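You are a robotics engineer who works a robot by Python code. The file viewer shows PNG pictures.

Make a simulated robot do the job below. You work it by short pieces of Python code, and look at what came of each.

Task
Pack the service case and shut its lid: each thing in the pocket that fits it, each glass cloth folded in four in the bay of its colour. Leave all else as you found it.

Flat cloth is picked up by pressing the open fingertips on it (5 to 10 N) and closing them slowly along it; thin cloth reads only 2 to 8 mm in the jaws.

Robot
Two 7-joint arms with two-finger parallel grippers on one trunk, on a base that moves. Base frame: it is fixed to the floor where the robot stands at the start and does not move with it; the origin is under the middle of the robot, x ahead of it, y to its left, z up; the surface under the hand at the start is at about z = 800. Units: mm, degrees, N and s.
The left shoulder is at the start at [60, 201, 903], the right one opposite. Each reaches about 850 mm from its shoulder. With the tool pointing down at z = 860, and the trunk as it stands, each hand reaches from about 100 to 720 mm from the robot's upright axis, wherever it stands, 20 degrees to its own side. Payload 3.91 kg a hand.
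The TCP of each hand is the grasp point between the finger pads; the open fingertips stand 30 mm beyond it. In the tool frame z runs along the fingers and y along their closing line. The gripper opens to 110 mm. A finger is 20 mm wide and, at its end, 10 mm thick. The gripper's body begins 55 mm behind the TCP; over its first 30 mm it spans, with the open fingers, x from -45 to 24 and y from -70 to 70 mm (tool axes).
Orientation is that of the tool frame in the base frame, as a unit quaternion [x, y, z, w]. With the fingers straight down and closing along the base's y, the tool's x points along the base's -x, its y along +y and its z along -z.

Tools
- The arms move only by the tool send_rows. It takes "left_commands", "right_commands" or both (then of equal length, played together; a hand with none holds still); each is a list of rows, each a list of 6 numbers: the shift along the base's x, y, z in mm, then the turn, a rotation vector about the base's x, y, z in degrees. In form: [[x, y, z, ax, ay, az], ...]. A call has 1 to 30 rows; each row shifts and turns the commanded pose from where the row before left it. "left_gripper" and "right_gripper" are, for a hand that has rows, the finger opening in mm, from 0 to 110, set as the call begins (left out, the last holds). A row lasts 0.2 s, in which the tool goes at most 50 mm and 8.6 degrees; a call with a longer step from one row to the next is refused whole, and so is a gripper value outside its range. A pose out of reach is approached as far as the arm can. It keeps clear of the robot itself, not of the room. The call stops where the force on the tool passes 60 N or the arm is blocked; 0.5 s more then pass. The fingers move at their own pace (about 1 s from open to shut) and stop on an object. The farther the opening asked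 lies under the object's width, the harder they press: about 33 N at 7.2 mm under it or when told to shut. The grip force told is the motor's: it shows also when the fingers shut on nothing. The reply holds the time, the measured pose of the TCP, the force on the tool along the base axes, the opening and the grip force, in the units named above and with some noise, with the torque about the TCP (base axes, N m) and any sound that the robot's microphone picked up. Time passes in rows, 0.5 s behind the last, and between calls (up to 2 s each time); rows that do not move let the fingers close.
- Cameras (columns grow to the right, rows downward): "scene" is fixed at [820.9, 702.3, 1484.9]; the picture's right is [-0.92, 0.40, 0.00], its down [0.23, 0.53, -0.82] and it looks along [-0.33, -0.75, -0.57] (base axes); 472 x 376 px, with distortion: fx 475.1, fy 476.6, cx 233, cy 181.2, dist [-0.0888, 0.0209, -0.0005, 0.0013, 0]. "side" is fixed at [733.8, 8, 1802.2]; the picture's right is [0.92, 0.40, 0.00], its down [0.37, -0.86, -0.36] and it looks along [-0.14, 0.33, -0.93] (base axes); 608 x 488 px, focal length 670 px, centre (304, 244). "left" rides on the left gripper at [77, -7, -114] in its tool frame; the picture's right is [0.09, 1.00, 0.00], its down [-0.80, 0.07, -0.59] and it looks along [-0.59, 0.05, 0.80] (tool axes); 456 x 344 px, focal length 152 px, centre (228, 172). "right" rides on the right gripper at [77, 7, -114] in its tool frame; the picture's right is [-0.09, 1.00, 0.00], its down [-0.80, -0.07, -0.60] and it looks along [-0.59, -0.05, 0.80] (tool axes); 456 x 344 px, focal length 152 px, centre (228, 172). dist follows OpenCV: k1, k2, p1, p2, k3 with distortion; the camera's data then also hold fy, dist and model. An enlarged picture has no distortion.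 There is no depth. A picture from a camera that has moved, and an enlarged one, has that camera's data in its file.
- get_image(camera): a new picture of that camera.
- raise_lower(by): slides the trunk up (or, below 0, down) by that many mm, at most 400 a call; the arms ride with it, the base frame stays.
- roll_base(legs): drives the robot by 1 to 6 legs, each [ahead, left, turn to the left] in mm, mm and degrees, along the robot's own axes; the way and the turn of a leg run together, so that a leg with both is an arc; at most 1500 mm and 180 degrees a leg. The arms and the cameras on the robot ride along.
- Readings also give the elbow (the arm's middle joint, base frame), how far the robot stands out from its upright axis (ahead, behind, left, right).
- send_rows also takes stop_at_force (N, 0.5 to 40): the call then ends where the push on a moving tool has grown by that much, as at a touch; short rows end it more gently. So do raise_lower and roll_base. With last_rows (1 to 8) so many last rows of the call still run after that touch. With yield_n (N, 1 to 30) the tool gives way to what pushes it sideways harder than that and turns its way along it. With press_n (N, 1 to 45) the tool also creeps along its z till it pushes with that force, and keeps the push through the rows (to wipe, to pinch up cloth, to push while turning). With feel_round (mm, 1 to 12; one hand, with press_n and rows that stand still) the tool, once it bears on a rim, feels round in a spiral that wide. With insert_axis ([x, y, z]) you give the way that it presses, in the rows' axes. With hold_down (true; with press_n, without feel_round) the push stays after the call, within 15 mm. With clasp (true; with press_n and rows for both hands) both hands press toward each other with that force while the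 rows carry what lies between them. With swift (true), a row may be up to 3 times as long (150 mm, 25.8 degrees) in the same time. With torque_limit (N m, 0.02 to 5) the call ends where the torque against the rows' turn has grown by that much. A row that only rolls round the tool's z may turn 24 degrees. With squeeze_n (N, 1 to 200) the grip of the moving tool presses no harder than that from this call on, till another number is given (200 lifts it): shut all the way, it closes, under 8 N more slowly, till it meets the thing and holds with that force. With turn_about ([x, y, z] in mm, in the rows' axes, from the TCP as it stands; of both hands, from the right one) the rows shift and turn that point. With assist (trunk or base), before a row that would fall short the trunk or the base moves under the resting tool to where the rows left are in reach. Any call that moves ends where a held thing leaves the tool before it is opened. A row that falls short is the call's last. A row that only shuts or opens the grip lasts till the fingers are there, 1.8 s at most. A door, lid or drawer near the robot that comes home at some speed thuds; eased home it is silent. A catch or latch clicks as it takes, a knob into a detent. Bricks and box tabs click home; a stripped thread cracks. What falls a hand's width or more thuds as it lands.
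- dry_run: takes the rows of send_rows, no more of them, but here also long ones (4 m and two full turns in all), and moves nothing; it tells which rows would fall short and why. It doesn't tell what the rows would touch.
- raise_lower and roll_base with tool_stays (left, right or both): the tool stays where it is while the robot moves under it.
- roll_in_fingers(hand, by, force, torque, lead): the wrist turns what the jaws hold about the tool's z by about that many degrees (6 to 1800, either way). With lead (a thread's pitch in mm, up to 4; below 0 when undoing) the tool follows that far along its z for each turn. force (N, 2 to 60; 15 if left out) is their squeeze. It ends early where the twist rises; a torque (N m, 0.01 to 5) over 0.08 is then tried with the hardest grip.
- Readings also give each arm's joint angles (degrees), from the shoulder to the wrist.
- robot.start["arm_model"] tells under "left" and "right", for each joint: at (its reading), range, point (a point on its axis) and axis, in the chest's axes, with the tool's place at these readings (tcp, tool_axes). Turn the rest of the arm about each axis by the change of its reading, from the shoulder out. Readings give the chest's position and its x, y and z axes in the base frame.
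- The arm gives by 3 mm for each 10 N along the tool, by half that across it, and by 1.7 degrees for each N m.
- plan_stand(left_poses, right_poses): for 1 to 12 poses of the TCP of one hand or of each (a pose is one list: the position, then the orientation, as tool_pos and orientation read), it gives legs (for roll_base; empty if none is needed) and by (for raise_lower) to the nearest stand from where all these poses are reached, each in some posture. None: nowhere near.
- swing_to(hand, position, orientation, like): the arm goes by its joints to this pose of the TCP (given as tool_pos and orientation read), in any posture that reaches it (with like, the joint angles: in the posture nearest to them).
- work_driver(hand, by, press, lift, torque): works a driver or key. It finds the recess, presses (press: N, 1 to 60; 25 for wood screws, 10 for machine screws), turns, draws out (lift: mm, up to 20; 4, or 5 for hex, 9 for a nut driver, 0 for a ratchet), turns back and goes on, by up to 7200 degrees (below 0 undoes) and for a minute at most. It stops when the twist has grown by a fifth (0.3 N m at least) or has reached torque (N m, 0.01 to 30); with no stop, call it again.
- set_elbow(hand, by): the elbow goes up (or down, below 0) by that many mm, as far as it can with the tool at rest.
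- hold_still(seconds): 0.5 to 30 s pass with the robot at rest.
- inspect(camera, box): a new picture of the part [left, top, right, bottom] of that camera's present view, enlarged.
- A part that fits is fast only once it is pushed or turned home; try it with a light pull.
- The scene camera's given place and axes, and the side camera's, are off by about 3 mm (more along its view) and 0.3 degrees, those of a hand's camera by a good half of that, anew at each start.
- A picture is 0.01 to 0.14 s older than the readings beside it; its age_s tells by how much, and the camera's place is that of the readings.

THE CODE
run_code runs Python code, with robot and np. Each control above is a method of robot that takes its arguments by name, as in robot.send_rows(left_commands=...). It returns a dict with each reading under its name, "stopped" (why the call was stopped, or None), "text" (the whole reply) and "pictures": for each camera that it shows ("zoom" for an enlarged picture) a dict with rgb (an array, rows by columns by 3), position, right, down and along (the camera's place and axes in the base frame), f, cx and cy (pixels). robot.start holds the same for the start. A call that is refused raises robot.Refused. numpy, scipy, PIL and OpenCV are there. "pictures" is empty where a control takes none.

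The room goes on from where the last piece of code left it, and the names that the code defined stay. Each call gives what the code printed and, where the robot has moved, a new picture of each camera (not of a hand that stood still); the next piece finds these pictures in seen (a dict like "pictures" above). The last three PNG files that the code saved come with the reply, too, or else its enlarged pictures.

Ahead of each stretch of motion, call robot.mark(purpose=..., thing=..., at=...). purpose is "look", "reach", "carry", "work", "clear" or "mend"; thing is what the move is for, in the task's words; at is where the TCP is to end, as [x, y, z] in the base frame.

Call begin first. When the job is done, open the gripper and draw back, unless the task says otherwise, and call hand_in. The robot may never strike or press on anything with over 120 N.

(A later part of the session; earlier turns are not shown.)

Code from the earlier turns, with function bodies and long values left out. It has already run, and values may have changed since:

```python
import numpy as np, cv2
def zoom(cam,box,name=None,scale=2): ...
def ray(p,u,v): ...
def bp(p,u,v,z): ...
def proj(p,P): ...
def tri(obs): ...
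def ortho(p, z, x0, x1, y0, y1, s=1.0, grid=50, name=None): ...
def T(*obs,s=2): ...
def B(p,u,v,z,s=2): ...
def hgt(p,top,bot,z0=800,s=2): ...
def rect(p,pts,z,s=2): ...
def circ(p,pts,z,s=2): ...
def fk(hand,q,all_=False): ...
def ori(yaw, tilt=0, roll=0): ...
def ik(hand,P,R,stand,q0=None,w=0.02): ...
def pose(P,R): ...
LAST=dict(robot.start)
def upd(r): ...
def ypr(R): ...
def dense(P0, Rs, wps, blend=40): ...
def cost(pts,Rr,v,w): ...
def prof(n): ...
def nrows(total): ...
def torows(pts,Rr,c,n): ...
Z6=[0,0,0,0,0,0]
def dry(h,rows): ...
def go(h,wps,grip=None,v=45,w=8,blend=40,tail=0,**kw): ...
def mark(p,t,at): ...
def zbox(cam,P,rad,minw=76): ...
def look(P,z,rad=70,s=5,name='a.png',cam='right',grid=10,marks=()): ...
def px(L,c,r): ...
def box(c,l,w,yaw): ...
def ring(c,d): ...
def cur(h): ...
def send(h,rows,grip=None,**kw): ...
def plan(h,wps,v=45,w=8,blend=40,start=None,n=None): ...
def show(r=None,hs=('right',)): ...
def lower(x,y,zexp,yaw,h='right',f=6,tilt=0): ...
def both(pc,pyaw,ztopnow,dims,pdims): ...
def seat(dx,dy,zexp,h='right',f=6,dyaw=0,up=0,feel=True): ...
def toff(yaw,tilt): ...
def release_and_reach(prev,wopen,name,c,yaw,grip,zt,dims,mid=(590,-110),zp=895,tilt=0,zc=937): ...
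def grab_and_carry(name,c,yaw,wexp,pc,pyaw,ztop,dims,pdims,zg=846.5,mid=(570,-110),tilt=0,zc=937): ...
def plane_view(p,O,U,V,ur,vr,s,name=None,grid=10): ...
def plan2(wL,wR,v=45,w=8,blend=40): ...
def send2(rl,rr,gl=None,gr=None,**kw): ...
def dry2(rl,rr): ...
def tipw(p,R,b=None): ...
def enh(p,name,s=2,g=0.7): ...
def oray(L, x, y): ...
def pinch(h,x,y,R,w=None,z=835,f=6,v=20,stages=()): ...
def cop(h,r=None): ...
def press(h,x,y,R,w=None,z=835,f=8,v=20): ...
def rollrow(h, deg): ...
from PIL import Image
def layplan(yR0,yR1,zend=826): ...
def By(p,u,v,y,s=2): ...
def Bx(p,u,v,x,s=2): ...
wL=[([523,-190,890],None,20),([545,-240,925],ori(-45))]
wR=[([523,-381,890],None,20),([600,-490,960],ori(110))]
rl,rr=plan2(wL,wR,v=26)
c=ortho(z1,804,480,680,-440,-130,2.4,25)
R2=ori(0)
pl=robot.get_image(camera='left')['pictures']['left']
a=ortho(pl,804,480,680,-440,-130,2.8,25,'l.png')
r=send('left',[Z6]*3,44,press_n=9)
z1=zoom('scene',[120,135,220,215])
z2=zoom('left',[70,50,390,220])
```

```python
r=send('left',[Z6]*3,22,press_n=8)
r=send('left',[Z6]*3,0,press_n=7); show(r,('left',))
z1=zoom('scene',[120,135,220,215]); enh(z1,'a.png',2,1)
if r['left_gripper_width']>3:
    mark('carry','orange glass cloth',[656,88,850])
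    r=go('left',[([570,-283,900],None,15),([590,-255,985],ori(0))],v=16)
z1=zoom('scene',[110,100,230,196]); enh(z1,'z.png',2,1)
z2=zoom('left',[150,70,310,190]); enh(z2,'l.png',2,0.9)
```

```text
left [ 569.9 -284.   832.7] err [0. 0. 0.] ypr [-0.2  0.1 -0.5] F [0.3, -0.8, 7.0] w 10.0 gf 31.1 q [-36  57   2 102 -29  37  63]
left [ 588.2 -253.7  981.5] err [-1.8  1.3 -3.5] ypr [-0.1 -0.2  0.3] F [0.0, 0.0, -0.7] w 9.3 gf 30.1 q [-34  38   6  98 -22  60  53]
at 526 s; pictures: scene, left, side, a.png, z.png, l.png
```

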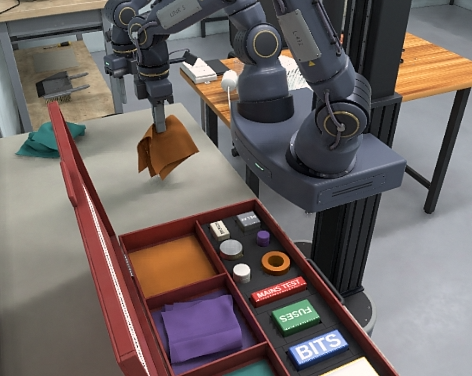

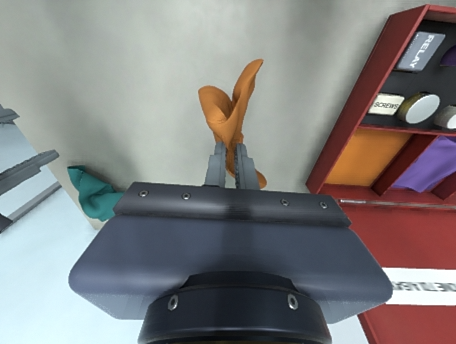

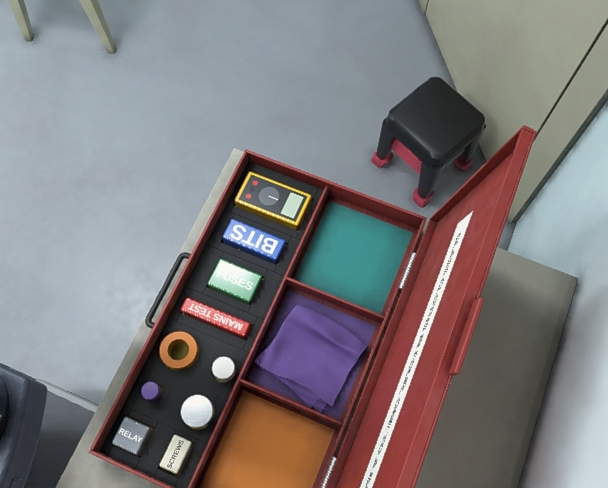

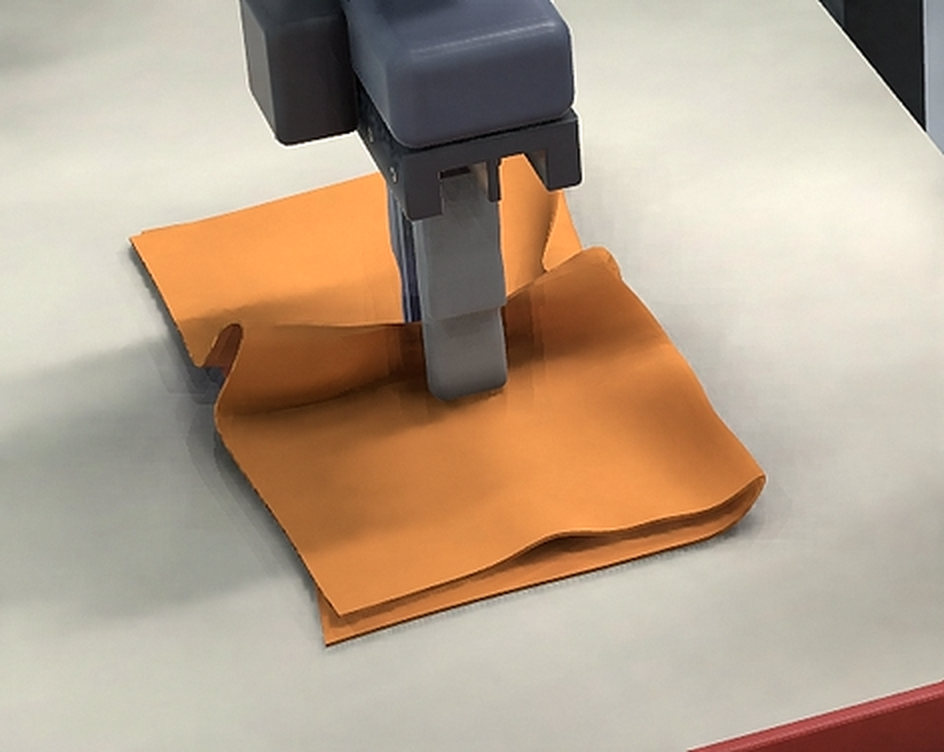

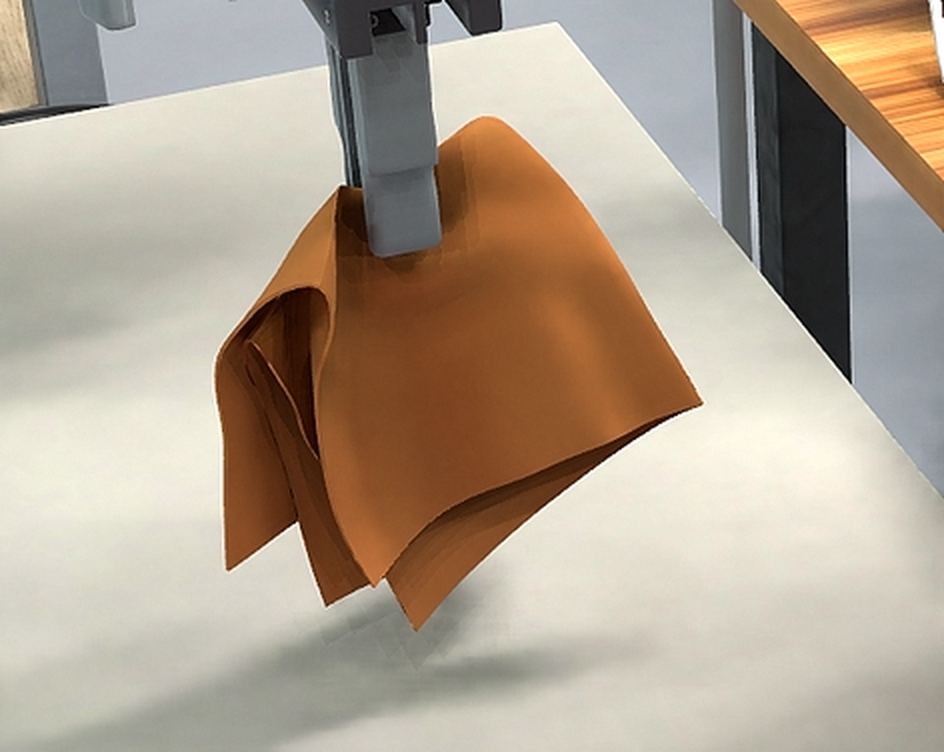

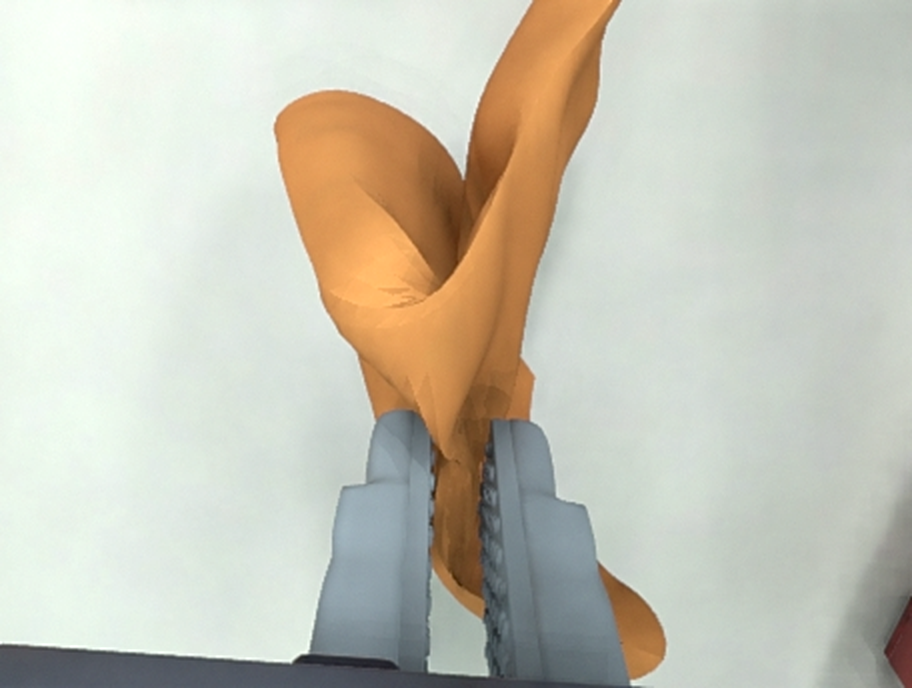

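```python
pr=zoom('right',[100,120,360,316]); enh(pr,'r.png',2,0.8)
pl=robot.get_image(camera='left')['pictures']['left']; enh(pl,'l.png',2,0.8)
for uv,y in (((228,570),-275),((326,605),-260),((416,630),-250),((375,586),-232),((703,404),-225),((488,117),-265),((300,288),-245)): print(uv,By(z1,*uv,y))
print(T((z1,703,404),(pl,525,120)))
```

```text
(228, 570) [ 645.  -275.   833.4]
(326, 605) [ 618.7 -260.   822.2]
(416, 630) [ 593.2 -250.   811.8]
(375, 586) [ 608.8 -232.   844.2]
(703, 404) [ 502.1 -225.   887.3]
(488, 117) [ 551.7 -265.   977.3]
(300, 288) [ 618.2 -245.   944.5]
(array([ 505.4, -221.9,  889.5]), [array([-3.4,  0.5]), array([ 1. , -2.2])])
at 526 s; pictures: r.png, l.png
```

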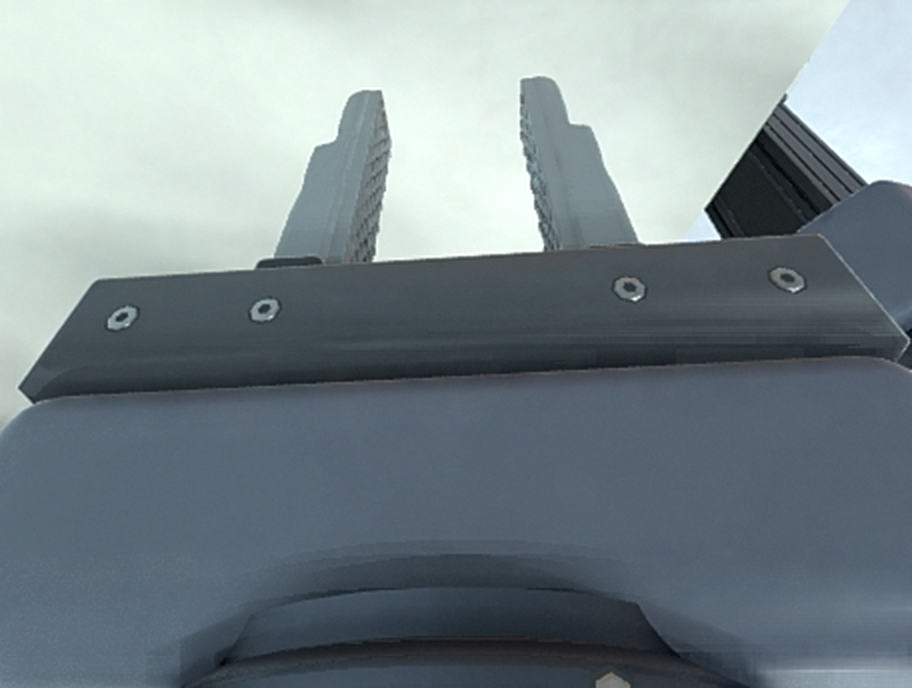

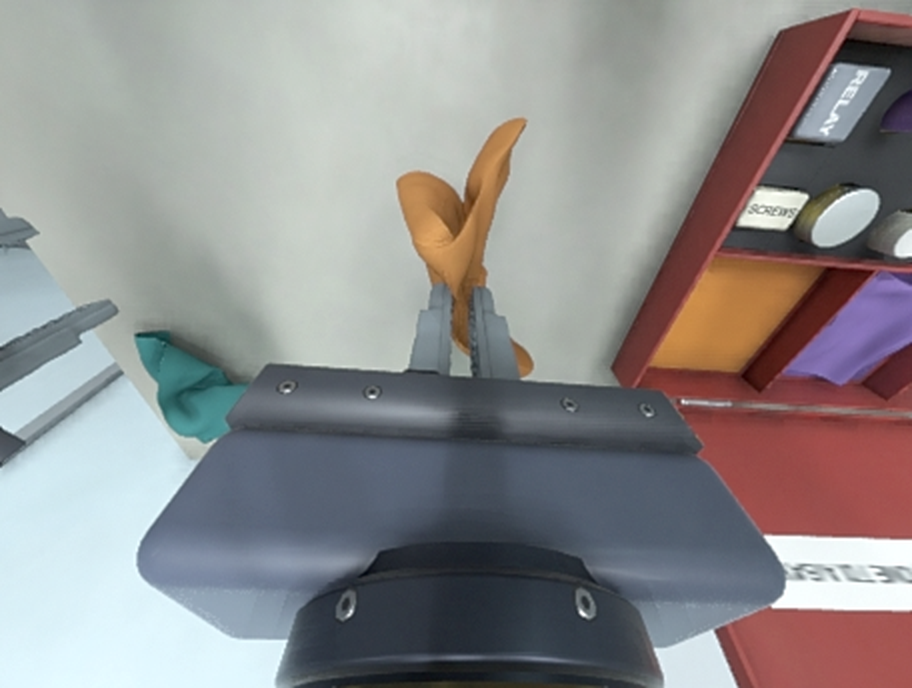

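```python
st=(195,-220,0,150)
for yaw in (0,20,40,60):
  for tilt in (-40,-55,-70):
    for P_ in ([560,-254,985],[500,-254,985]):
        R_=ori(yaw,tilt); w=tipw(P_,R_); q,e1,e2,el=ik('left',w[0],R_,st,LAST['left_joint angles']); print(yaw,tilt,P_,q,e1,e2)
```

```text
0 -40 [560, -254, 985] [-22.  54.  13.  72.  -2.  99.  42.] 0.0 0.0
0 -40 [500, -254, 985] [-24.  47.  14.  86.   0.  91.  45.] 0.0 0.0
0 -55 [560, -254, 985] [-18.  63.  16.  63.   3. 111.  43.] 0.0 0.0
0 -55 [500, -254, 985] [-19.  56.  16.  79.   5. 101.  44.] 0.0 0.0
0 -70 [560, -254, 985] [ -7.  72.  33.  62.   0. 115.  54.] 15.8 2.9
0 -70 [500, -254, 985] [-16.  64.  18.  73.  10. 111.  46.] 0.0 0.0
20 -40 [560, -254, 985] [-18.  47.  12.  80.   5.  88.  53.] 0.0 0.0
20 -40 [500, -254, 985] [-20.  41.  12.  94.   8.  80.  55.] 0.0 0.0
20 -55 [560, -254, 985] [-12.  55.  15.  74.  11.  97.  52.] 0.0 0.0
20 -55 [500, -254, 985] [-13.  48.  15.  89.  14.  89.  51.] 0.0 0.0
20 -70 [560, -254, 985] [ -7.  63.  18.  68.  17. 106.  53.] 0.0 0.0
20 -70 [500, -254, 985] [-8. 56. 17. 85. 19. 96. 50.] 0.0 0.0
40 -40 [560, -254, 985] [-15.  40.   9.  90.  13.  75.  63.] 0.0 0.0
40 -40 [500, -254, 985] [-18.  33.   9. 103.  16.  68.  63.] 0.0 0.0
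40 -55 [560, -254, 985] [-7. 47. 13. 87. 20. 81. 58.] 0.0 0.0
40 -55 [500, -254, 985] [ -9.  40.  12. 101.  23.  74.  55.] 0.0 0.0
40 -70 [560, -254, 985] [ 0. 54. 17. 84. 25. 88. 54.] 0.0 0.0
40 -70 [500, -254, 985] [-1. 48. 16. 98. 28. 81. 50.] 0.0 0.0
60 -40 [560, -254, 985] [-15.  32.   6. 102.  20.  61.  72.] 0.0 0.0
60 -40 [500, -254, 985] [-18.  26.   6. 114.  24.  55.  71.] 0.0 0.0
60 -55 [560, -254, 985] [ -4.  37.  11. 101.  30.  65.  60.] 0.0 0.0
60 -55 [500, -254, 985] [ -7.  31.   9. 114.  35.  60.  56.] 0.0 0.0
60 -70 [560, -254, 985] [  5.  44.  16. 100.  37.  70.  52.] 0.0 0.0
60 -70 [500, -254, 985] [  4.  38.  13. 113.  42.  66.  45.] 0.0 0.0
at 526 s; pictures: none, as the robot has not moved
```

```python
mark('mend','orange glass cloth',tipw([535,-254,990],ori(0,-55))[0])
r=go('left',[tipw([535,-254,990],ori(0,-55))],v=30,w=8)
z1=zoom('scene',[120,80,240,176]); enh(z1,'z.png',2,1)
z2=zoom('left',[130,40,330,190]); enh(z2,'l.png',2,0.9)
```

```text
left [ 559.4 -253.7 1004.1] err [-0.2  0.3 -3.1] ypr [ -0.5 -55.3   0.2] F [0.1, 0.1, 0.3] w 9.3 gf 30.0 q [-20  59  13  70   5 107  42]
at 529 s; pictures: scene, left, side, z.png, l.png
```

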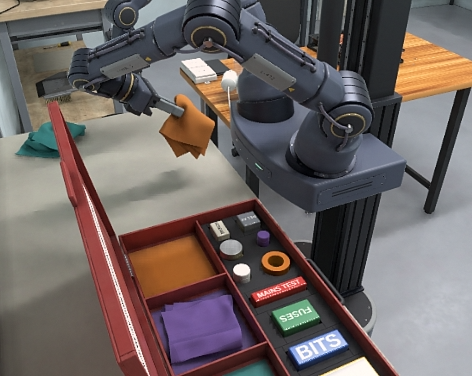

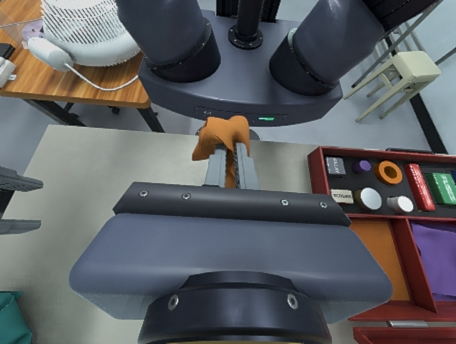

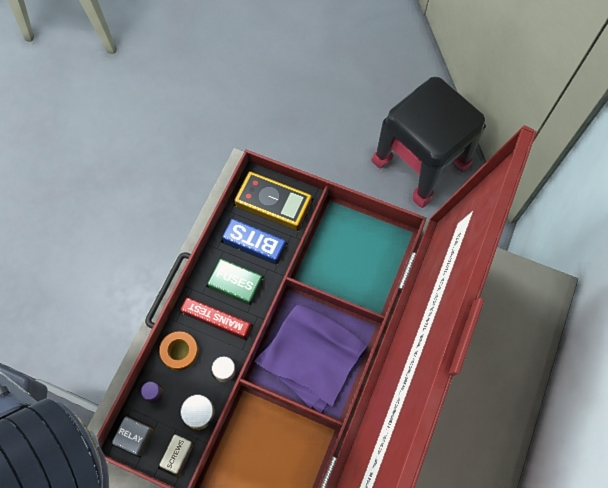

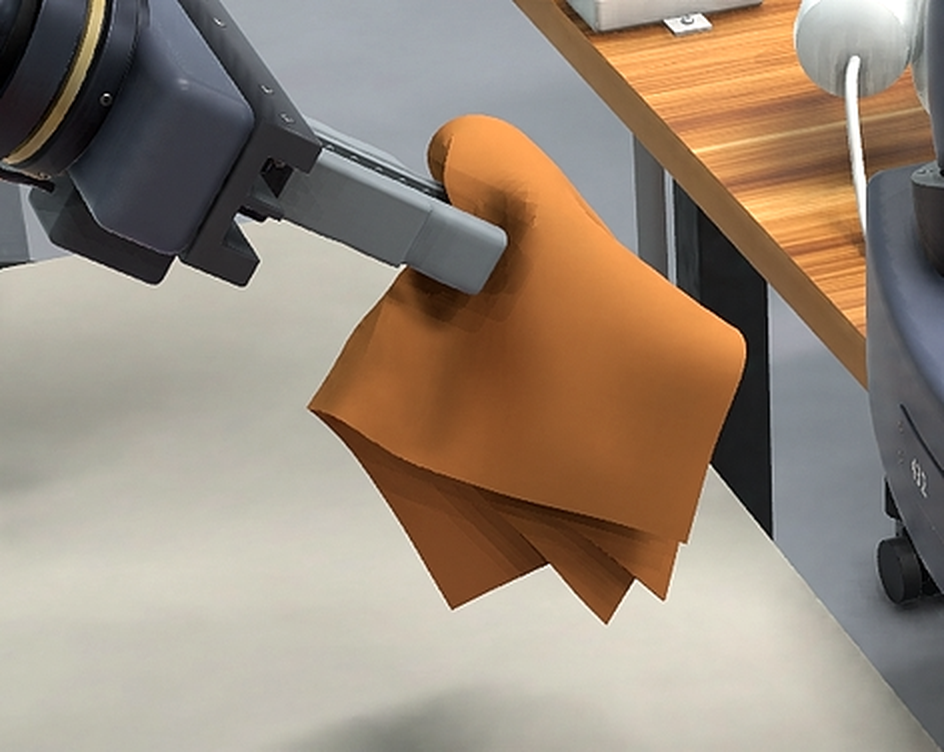

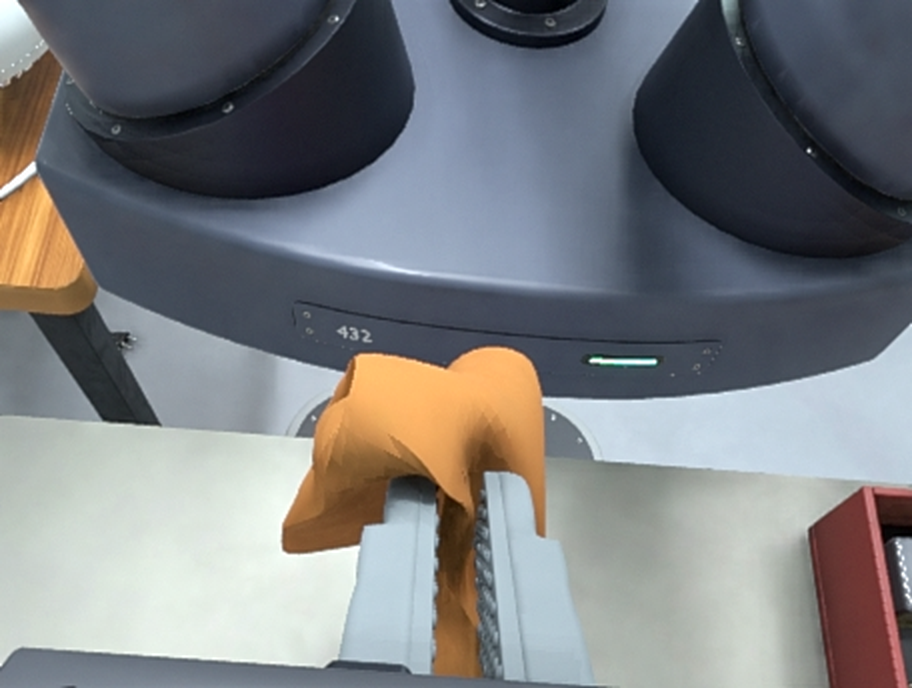

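```python
RLh=ori(-90,8); RRh=ori(90,70)
wL=[tipw([600,-190,1075],RLh)]
wR=[tipw([595,-350,960],RRh)]
print(ik('right',wR[0][0],RRh,st,LAST['right_joint angles']))
rl,rr=plan2(wL,wR,v=35,w=8)
ok=dry2(rl,rr); print(len(rl),ok)
if ok:
    mark('mend','orange glass cloth',wR[0][0])
    r=send2(rl,rr,None,24); show(r,('left','right'))
    z1=zoom('scene',[100,60,220,156]); enh(z1,'z.png',2,1)
    z2=zoom('left',[130,40,330,190]); enh(z2,'l.png',2,0.9)
    z3=zoom('right',[130,60,330,210]); enh(z3,'r.png',2,0.9)
```

```text
(array([  40.,   34.,   21.,  110.,   39.,   64., -135.]), np.float64(0.0), np.float64(0.0), array([ 398., -632., 1275.]))
16 True
left [ 597.8 -187.1 1101.5] err [-2.2 -1.3 -3.2] ypr [-89.7   7.8   0.3] F [-0.8, -0.1, 0.0] w 2.7 gf 7.5 q [ -4  24  38  93 -25  76 -42]
right [ 594.4 -377.8  965.9] err [-0.7  0.4 -4.4] ypr [89.9 70.1  0.2] F [0.1, 0.3, -0.6] w 23.7 gf 0.2 q [  36   34   17  110   41   65 -138]
at 535 s; pictures: scene, right, left, side, z.png, l.png, r.png
```

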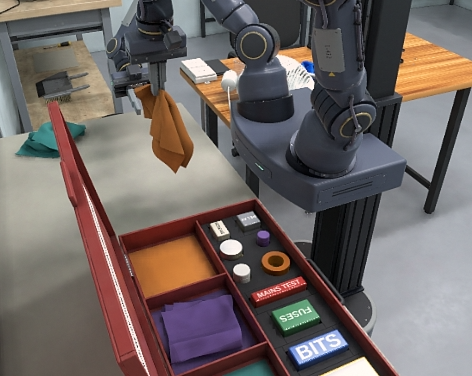

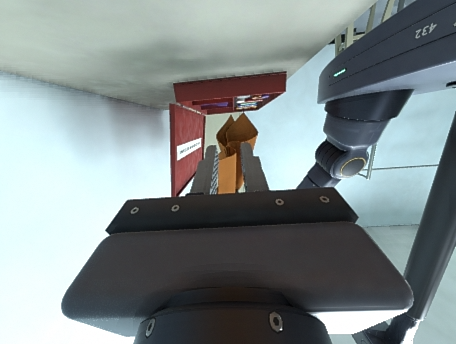

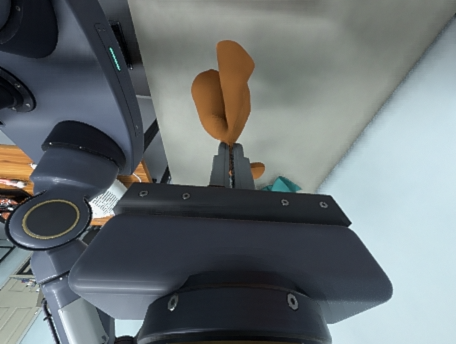

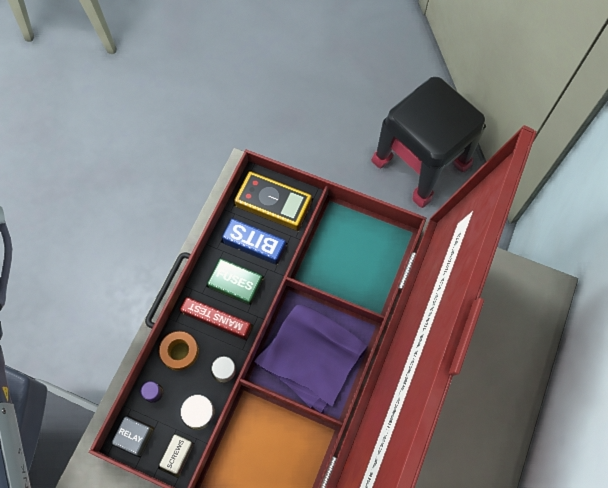

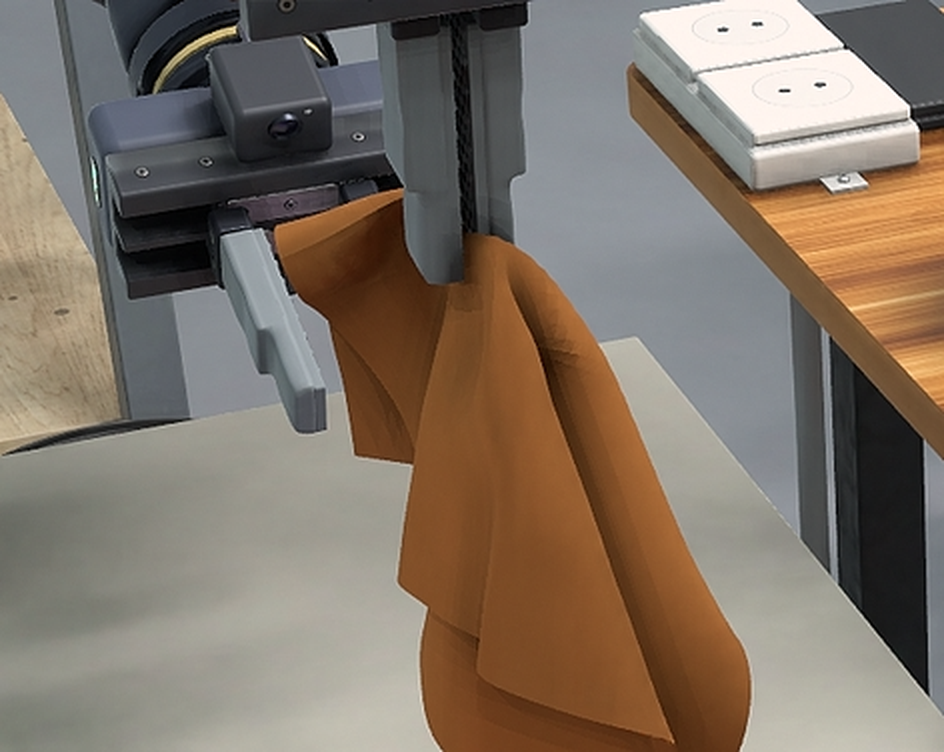

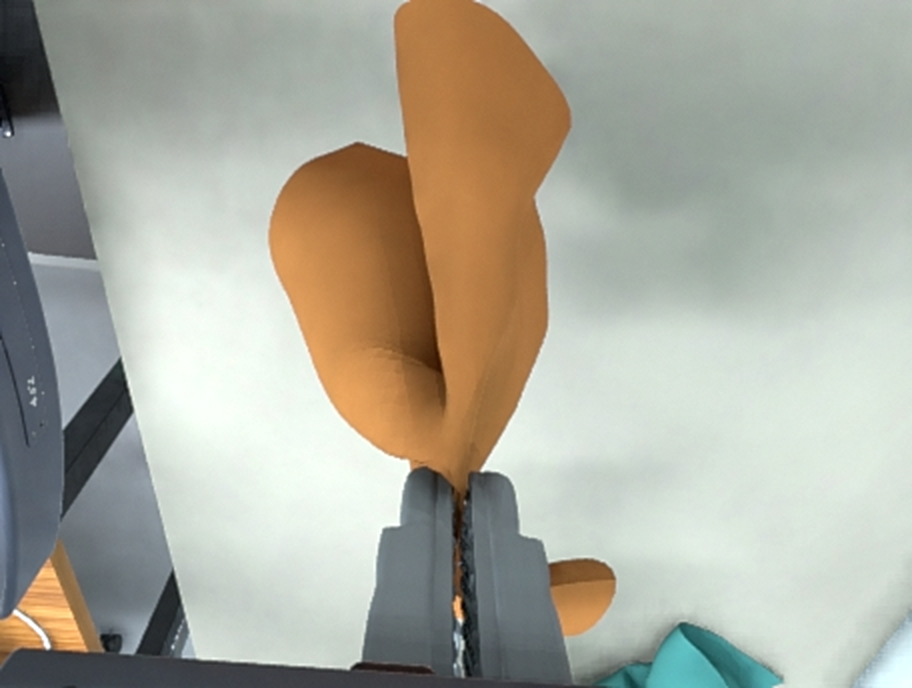

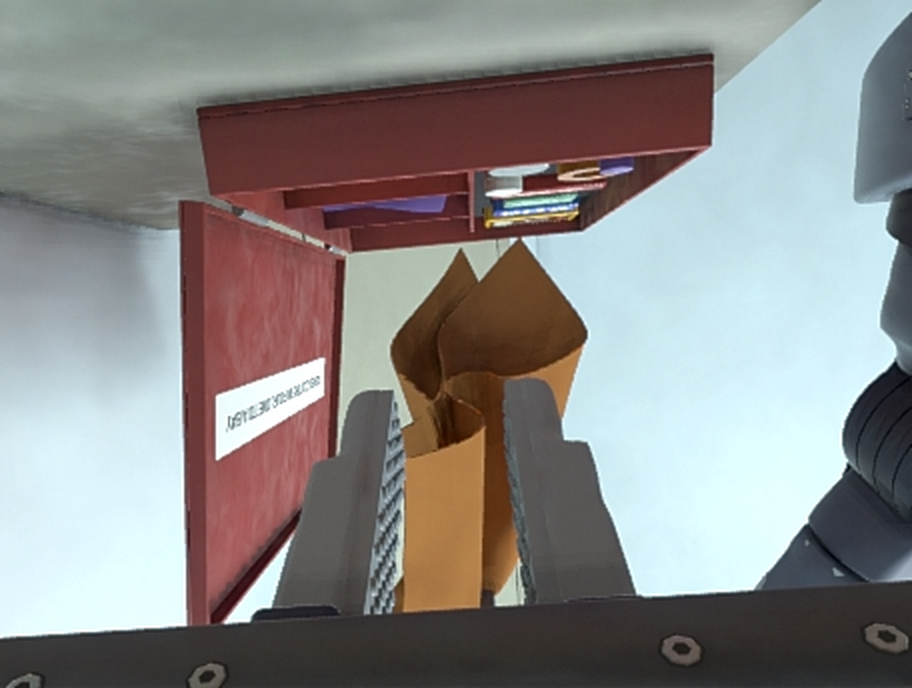

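```python
z1=zoom('scene',[105,75,230,175]); enh(z1,'z.png',2,0.9)
z3=zoom('right',[180,100,290,200]); enh(z3,'r.png',2,0.6)
z2=zoom('left',[170,30,330,190]); enh(z2,'l.png',2,0.9)
```

```text
at 535 s; pictures: z.png, r.png, l.png
```

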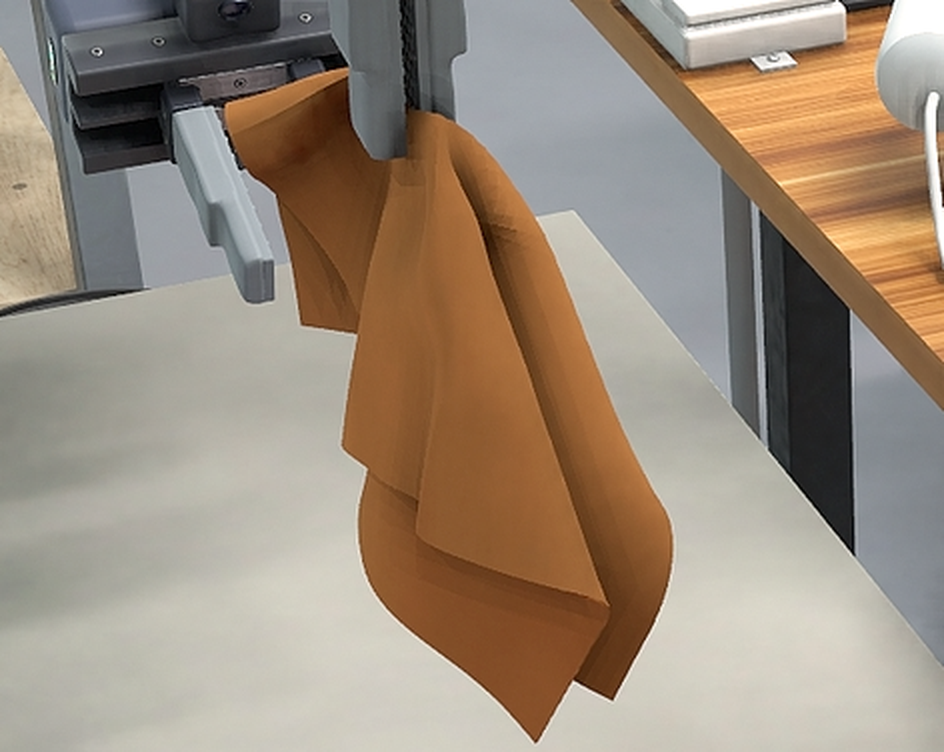

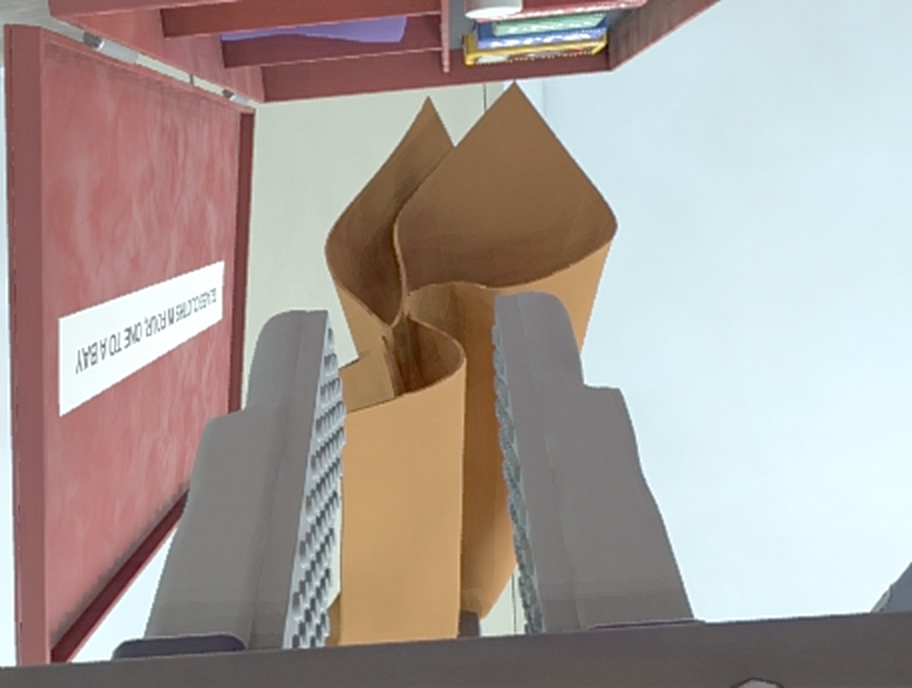

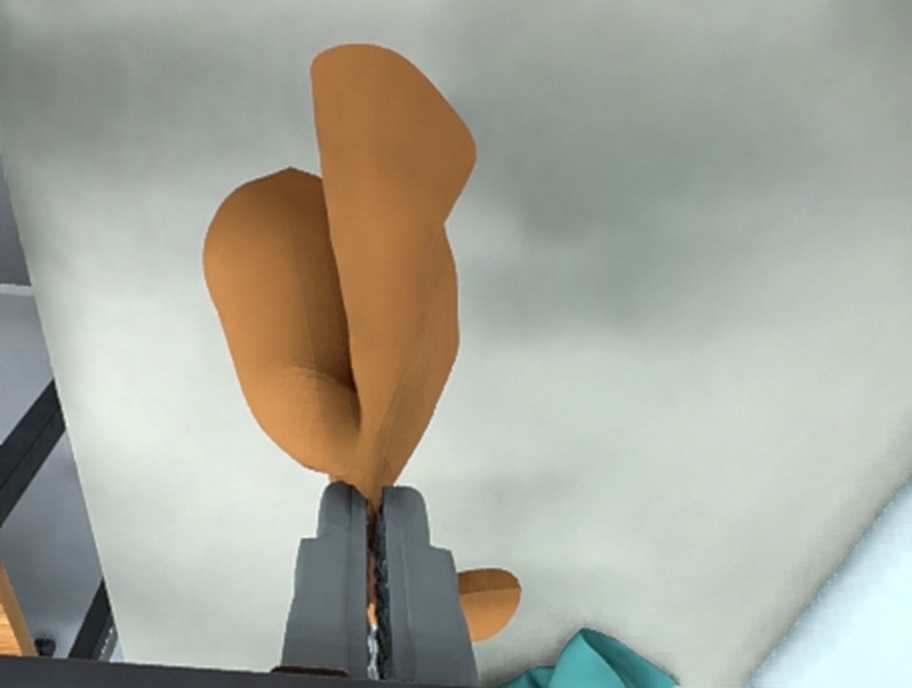

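```python
print('low -x',T((z1,612,700),(z3,514,83)))
print('low +x',T((z1,535,743),(z3,429,97)))
print('side of -x',T((z1,672,535),(z3,617,225)), T((z1,672,535),(z2,205,255)))
print('side of +x',T((z1,362,555),(z3,328,255)))
print('top ear',T((z1,226,106),(z2,520,590)))
# epipolar line of corner A in the right picture
o,d=ray(z1,301/2,324/2)
for y in (-300,-280,-260,-240,-220):
    X=o+d*(y-o[1])/d[1]; print(np.round(X),np.round(proj(z3,X)*2))
o,d=ray(z1,343/2,447/2)
for y in (-240,-220,-200,-180):
    X=o+d*(y-o[1])/d[1]; print('B',np.round(X),np.round(proj(z3,X)*2))
```

```text
low -x (array([ 562. , -147.3,  902.6]), [array([ 0.7, -0.5]), array([-0.8, -0.3])])
low +x (array([ 590.1, -133.5,  903.4]), [array([ 1.2, -0.6]), array([-1.1, -0.3])])
side of -x (array([ 534.1, -161.3,  947.7]), [array([ 3.2, -3.9]), array([-3.7, -2.8])]) (array([ 534.3, -174.8,  937.2]), [array([-3.9,  0.8]), array([-3.2, -1. ])])
side of +x (array([ 624.6, -179.6,  950.2]), [array([ 1. , -0.3]), array([-1. , -0.1])])
top ear (array([ 641.2, -204.6, 1081.8]), [array([3.5, 2.7]), array([3. , 3.5])])
[ 609. -300.  965.] [344. 360.]
[ 614. -280.  975.] [338. 393.]
[ 618. -260.  986.] [333. 420.]
[ 622. -240.  996.] [329. 443.]
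[ 626. -220. 1006.] [326. 463.]
B [ 614. -240.  952.] [343. 275.]
B [ 618. -220.  964.] [338. 312.]
B [ 623. -200.  975.] [334. 343.]
B [ 627. -180.  986.] [330. 370.]
at 535 s; pictures: none, as the robot has not moved
```

```python
RLh=ori(-175,8); RRh=ori(90,80)
wL=[tipw([660,-245,1085],RLh)]
wR=[tipw([588,-325,1000],RRh)]
rl,rr=plan2(wL,wR,v=25,w=7)
ok=dry2(rl,rr); print(len(rl),ok)
if ok:
    r=send2(rl+[Z6]*2,rr+[Z6]*2); show(r,('left','right'))
    z1=zoom('scene',[85,65,210,165]); enh(z1,'z.png',2,0.9)
    z3=zoom('right',[170,90,310,200]); enh(z3,'r.png',2,0.6)
    z2=zoom('left',[120,40,330,200]); enh(z2,'l.png',2,0.9)
```

```text
14 True
left [ 663.3 -244.6 1111.4] err [-0.8  0.  -3.4] ypr [-174.8    7.7    0.5] F [-0.6, 0.0, -1.0] w 2.6 gf 7.4 q [ -11   50   49   63  -40  101 -120]
right [ 588.9 -355.9 1002.3] err [ 0.9 -1.4 -2.9] ypr [90.  80.2  0.4] F [0.5, 0.3, -0.3] w 23.7 gf 0.1 q [  38   33   21  113   48   69 -140]
at 540 s; pictures: scene, right, left, side, z.png, r.png, l.png
```

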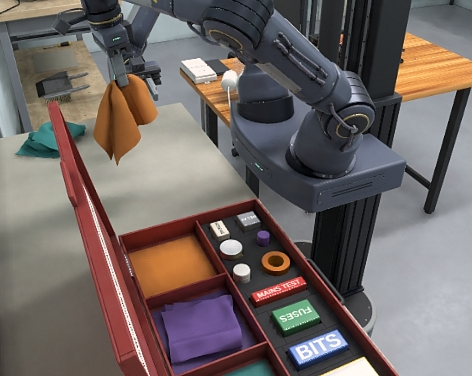

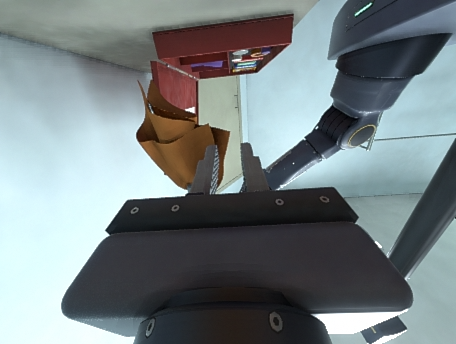

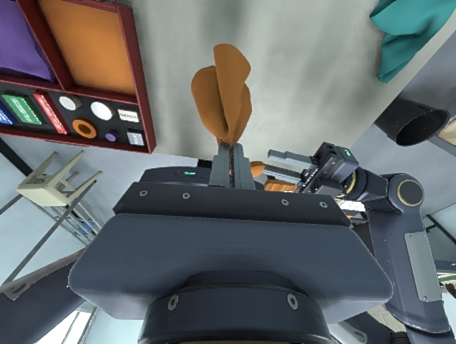

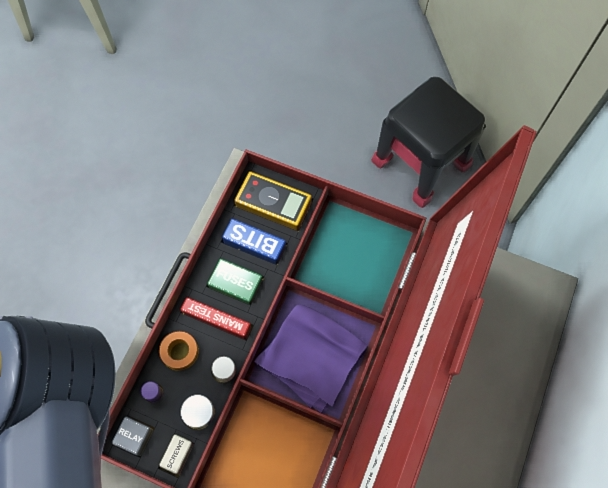

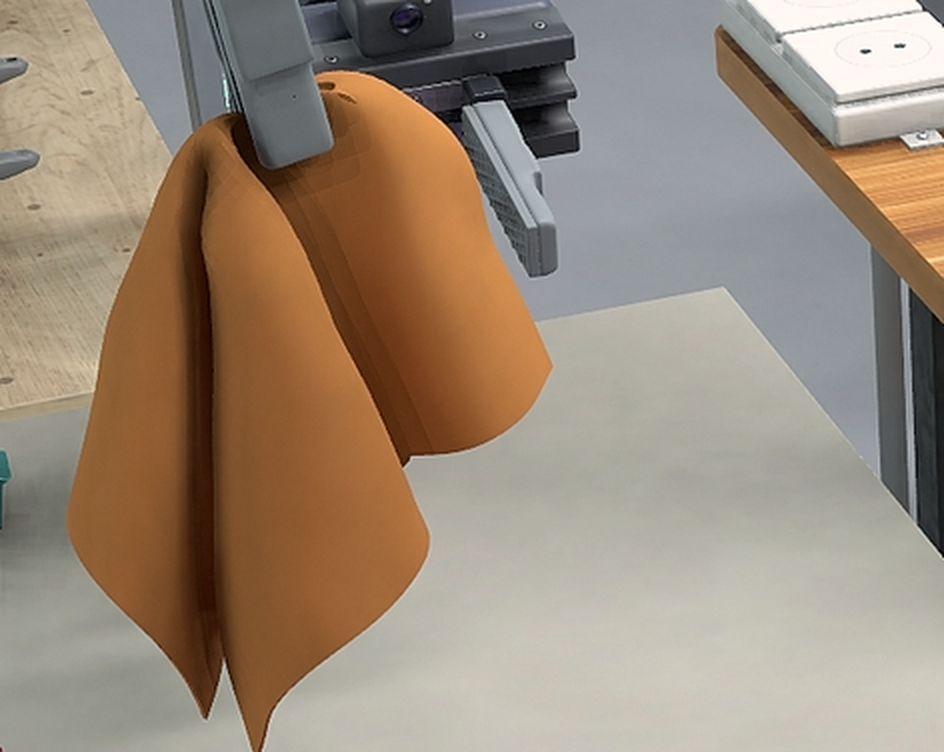

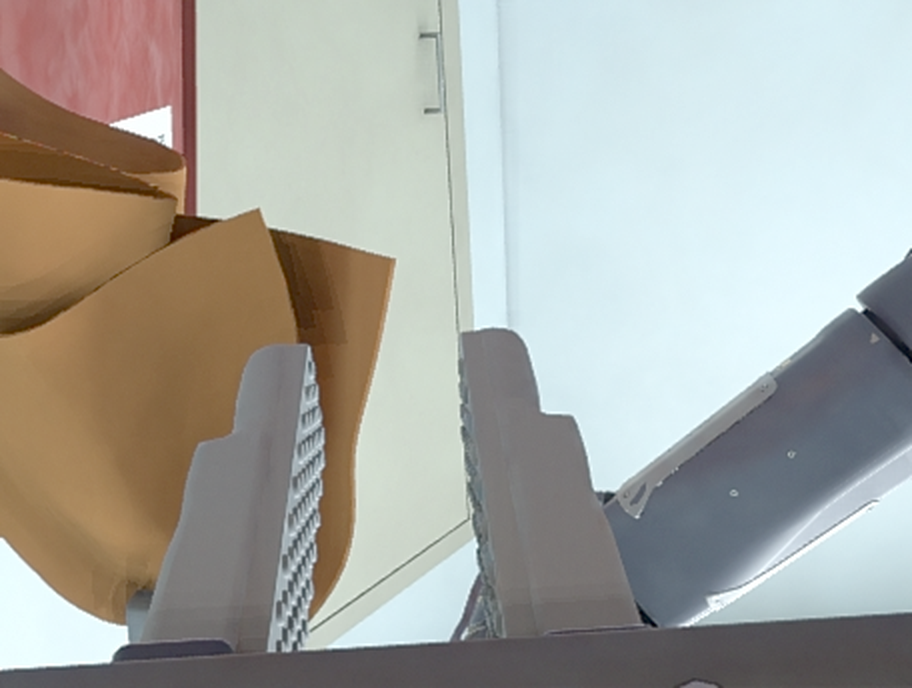

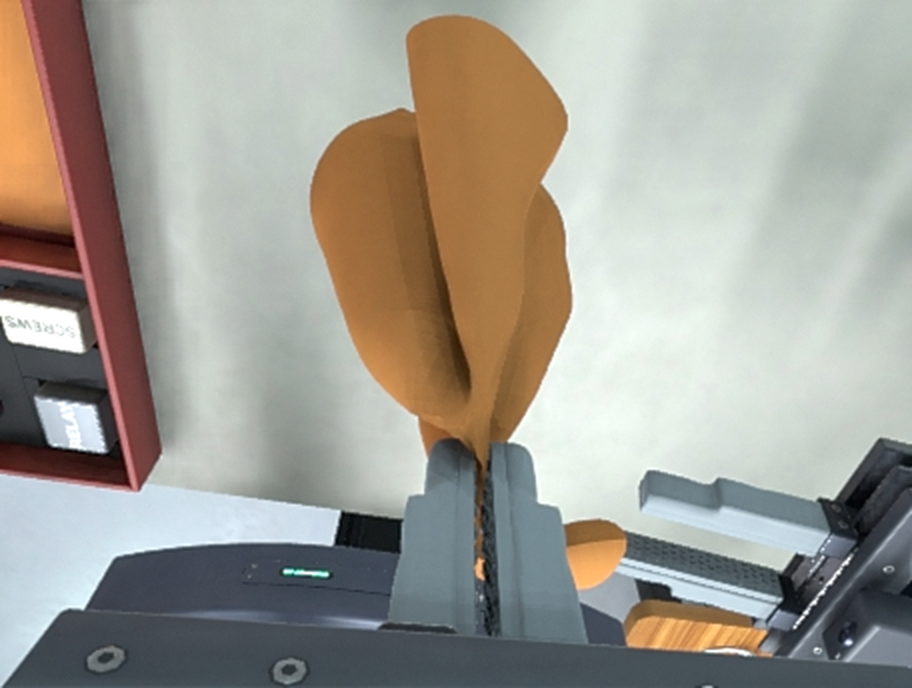

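```python
A,e=T((z1,552,366),(z3,395,259)); print(A,e)
def match(pa,uva,pb,poly):
    # point of the polyline in pb nearest to the epipolar line of uva
    best=None
    poly=np.array(poly,float)
    for i in range(len(poly)-1):
        for t in np.linspace(0,1,25):
            q=poly[i]*(1-t)+poly[i+1]*t; X,e=T((pa,*uva),(pb,*q)); s=sum(np.linalg.norm(k) for k in e)
            if best is None or s<best[0]: best=(round(s,1),X,q.round())
    return best
for uv in ((537,397),(520,420),(470,450)): print(match(z1,uv,z3,[(395,259),(330,242),(270,228),(180,213)]))
for uv in ((530,312),(500,250)): print(match(z1,uv,z3,[(395,259),(378,350),(358,440),(354,520),(340,580)]))
P,R=cur('right'); print(P+30*R.apply([0,0,1]))
```

```text
[ 586.2 -259.3  991.3] [array([ 0.3, -0.4]), array([-0.7, -0.4])]
(np.float64(0.2), array([ 596.8, -239.8,  991.8]), array([352., 248.]))
(np.float64(0.6), array([ 605.1, -228.7,  991.3]), array([322., 240.]))
(np.float64(0.8), array([ 622.3, -224.7,  986.7]), array([255., 226.]))
(np.float64(0.1), array([ 591. , -261.3, 1009.4]), array([380., 339.]))
(np.float64(0.1), array([ 597.4, -264.5, 1029.6]), array([361., 425.]))
[ 588.89288064 -326.36621227  997.24277335]
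at 540 s; pictures: none, as the robot has not moved
```

```python
RRh=ori(68,84)
r=go('right',[tipw([576,-290,1003.5],RRh,10),tipw([596,-240,1003.5],RRh)],grip=20,v=14)
z3=zoom('right',[170,90,310,200]); enh(z3,'a.png',2,0.6)
r=send('right',[Z6]*3,0); show(r)
z1=zoom('scene',[105,70,185,134]); enh(z1,'z.png',2,0.9)
z3=zoom('right',[170,90,310,200]); enh(z3,'r.png',2,0.6)
```

```text
right [ 585.6 -267.7 1005. ] err [ 0.7 -0.  -1.7] ypr [68.1 84.1  0.3] F [-0.5, -0.4, 0.5] w 20.5 gf 0.2 q [  18   32   10  134   96   58 -172]
right [ 585.6 -267.9 1005.3] err [ 0.8 -0.3 -1.3] ypr [68.1 84.1  0.3] F [-0.1, 0.8, -0.3] w 2.1 gf 33.2 q [  18   32   10  134   96   58 -172]
at 544 s; pictures: scene, right, side, a.png, z.png, r.png
```

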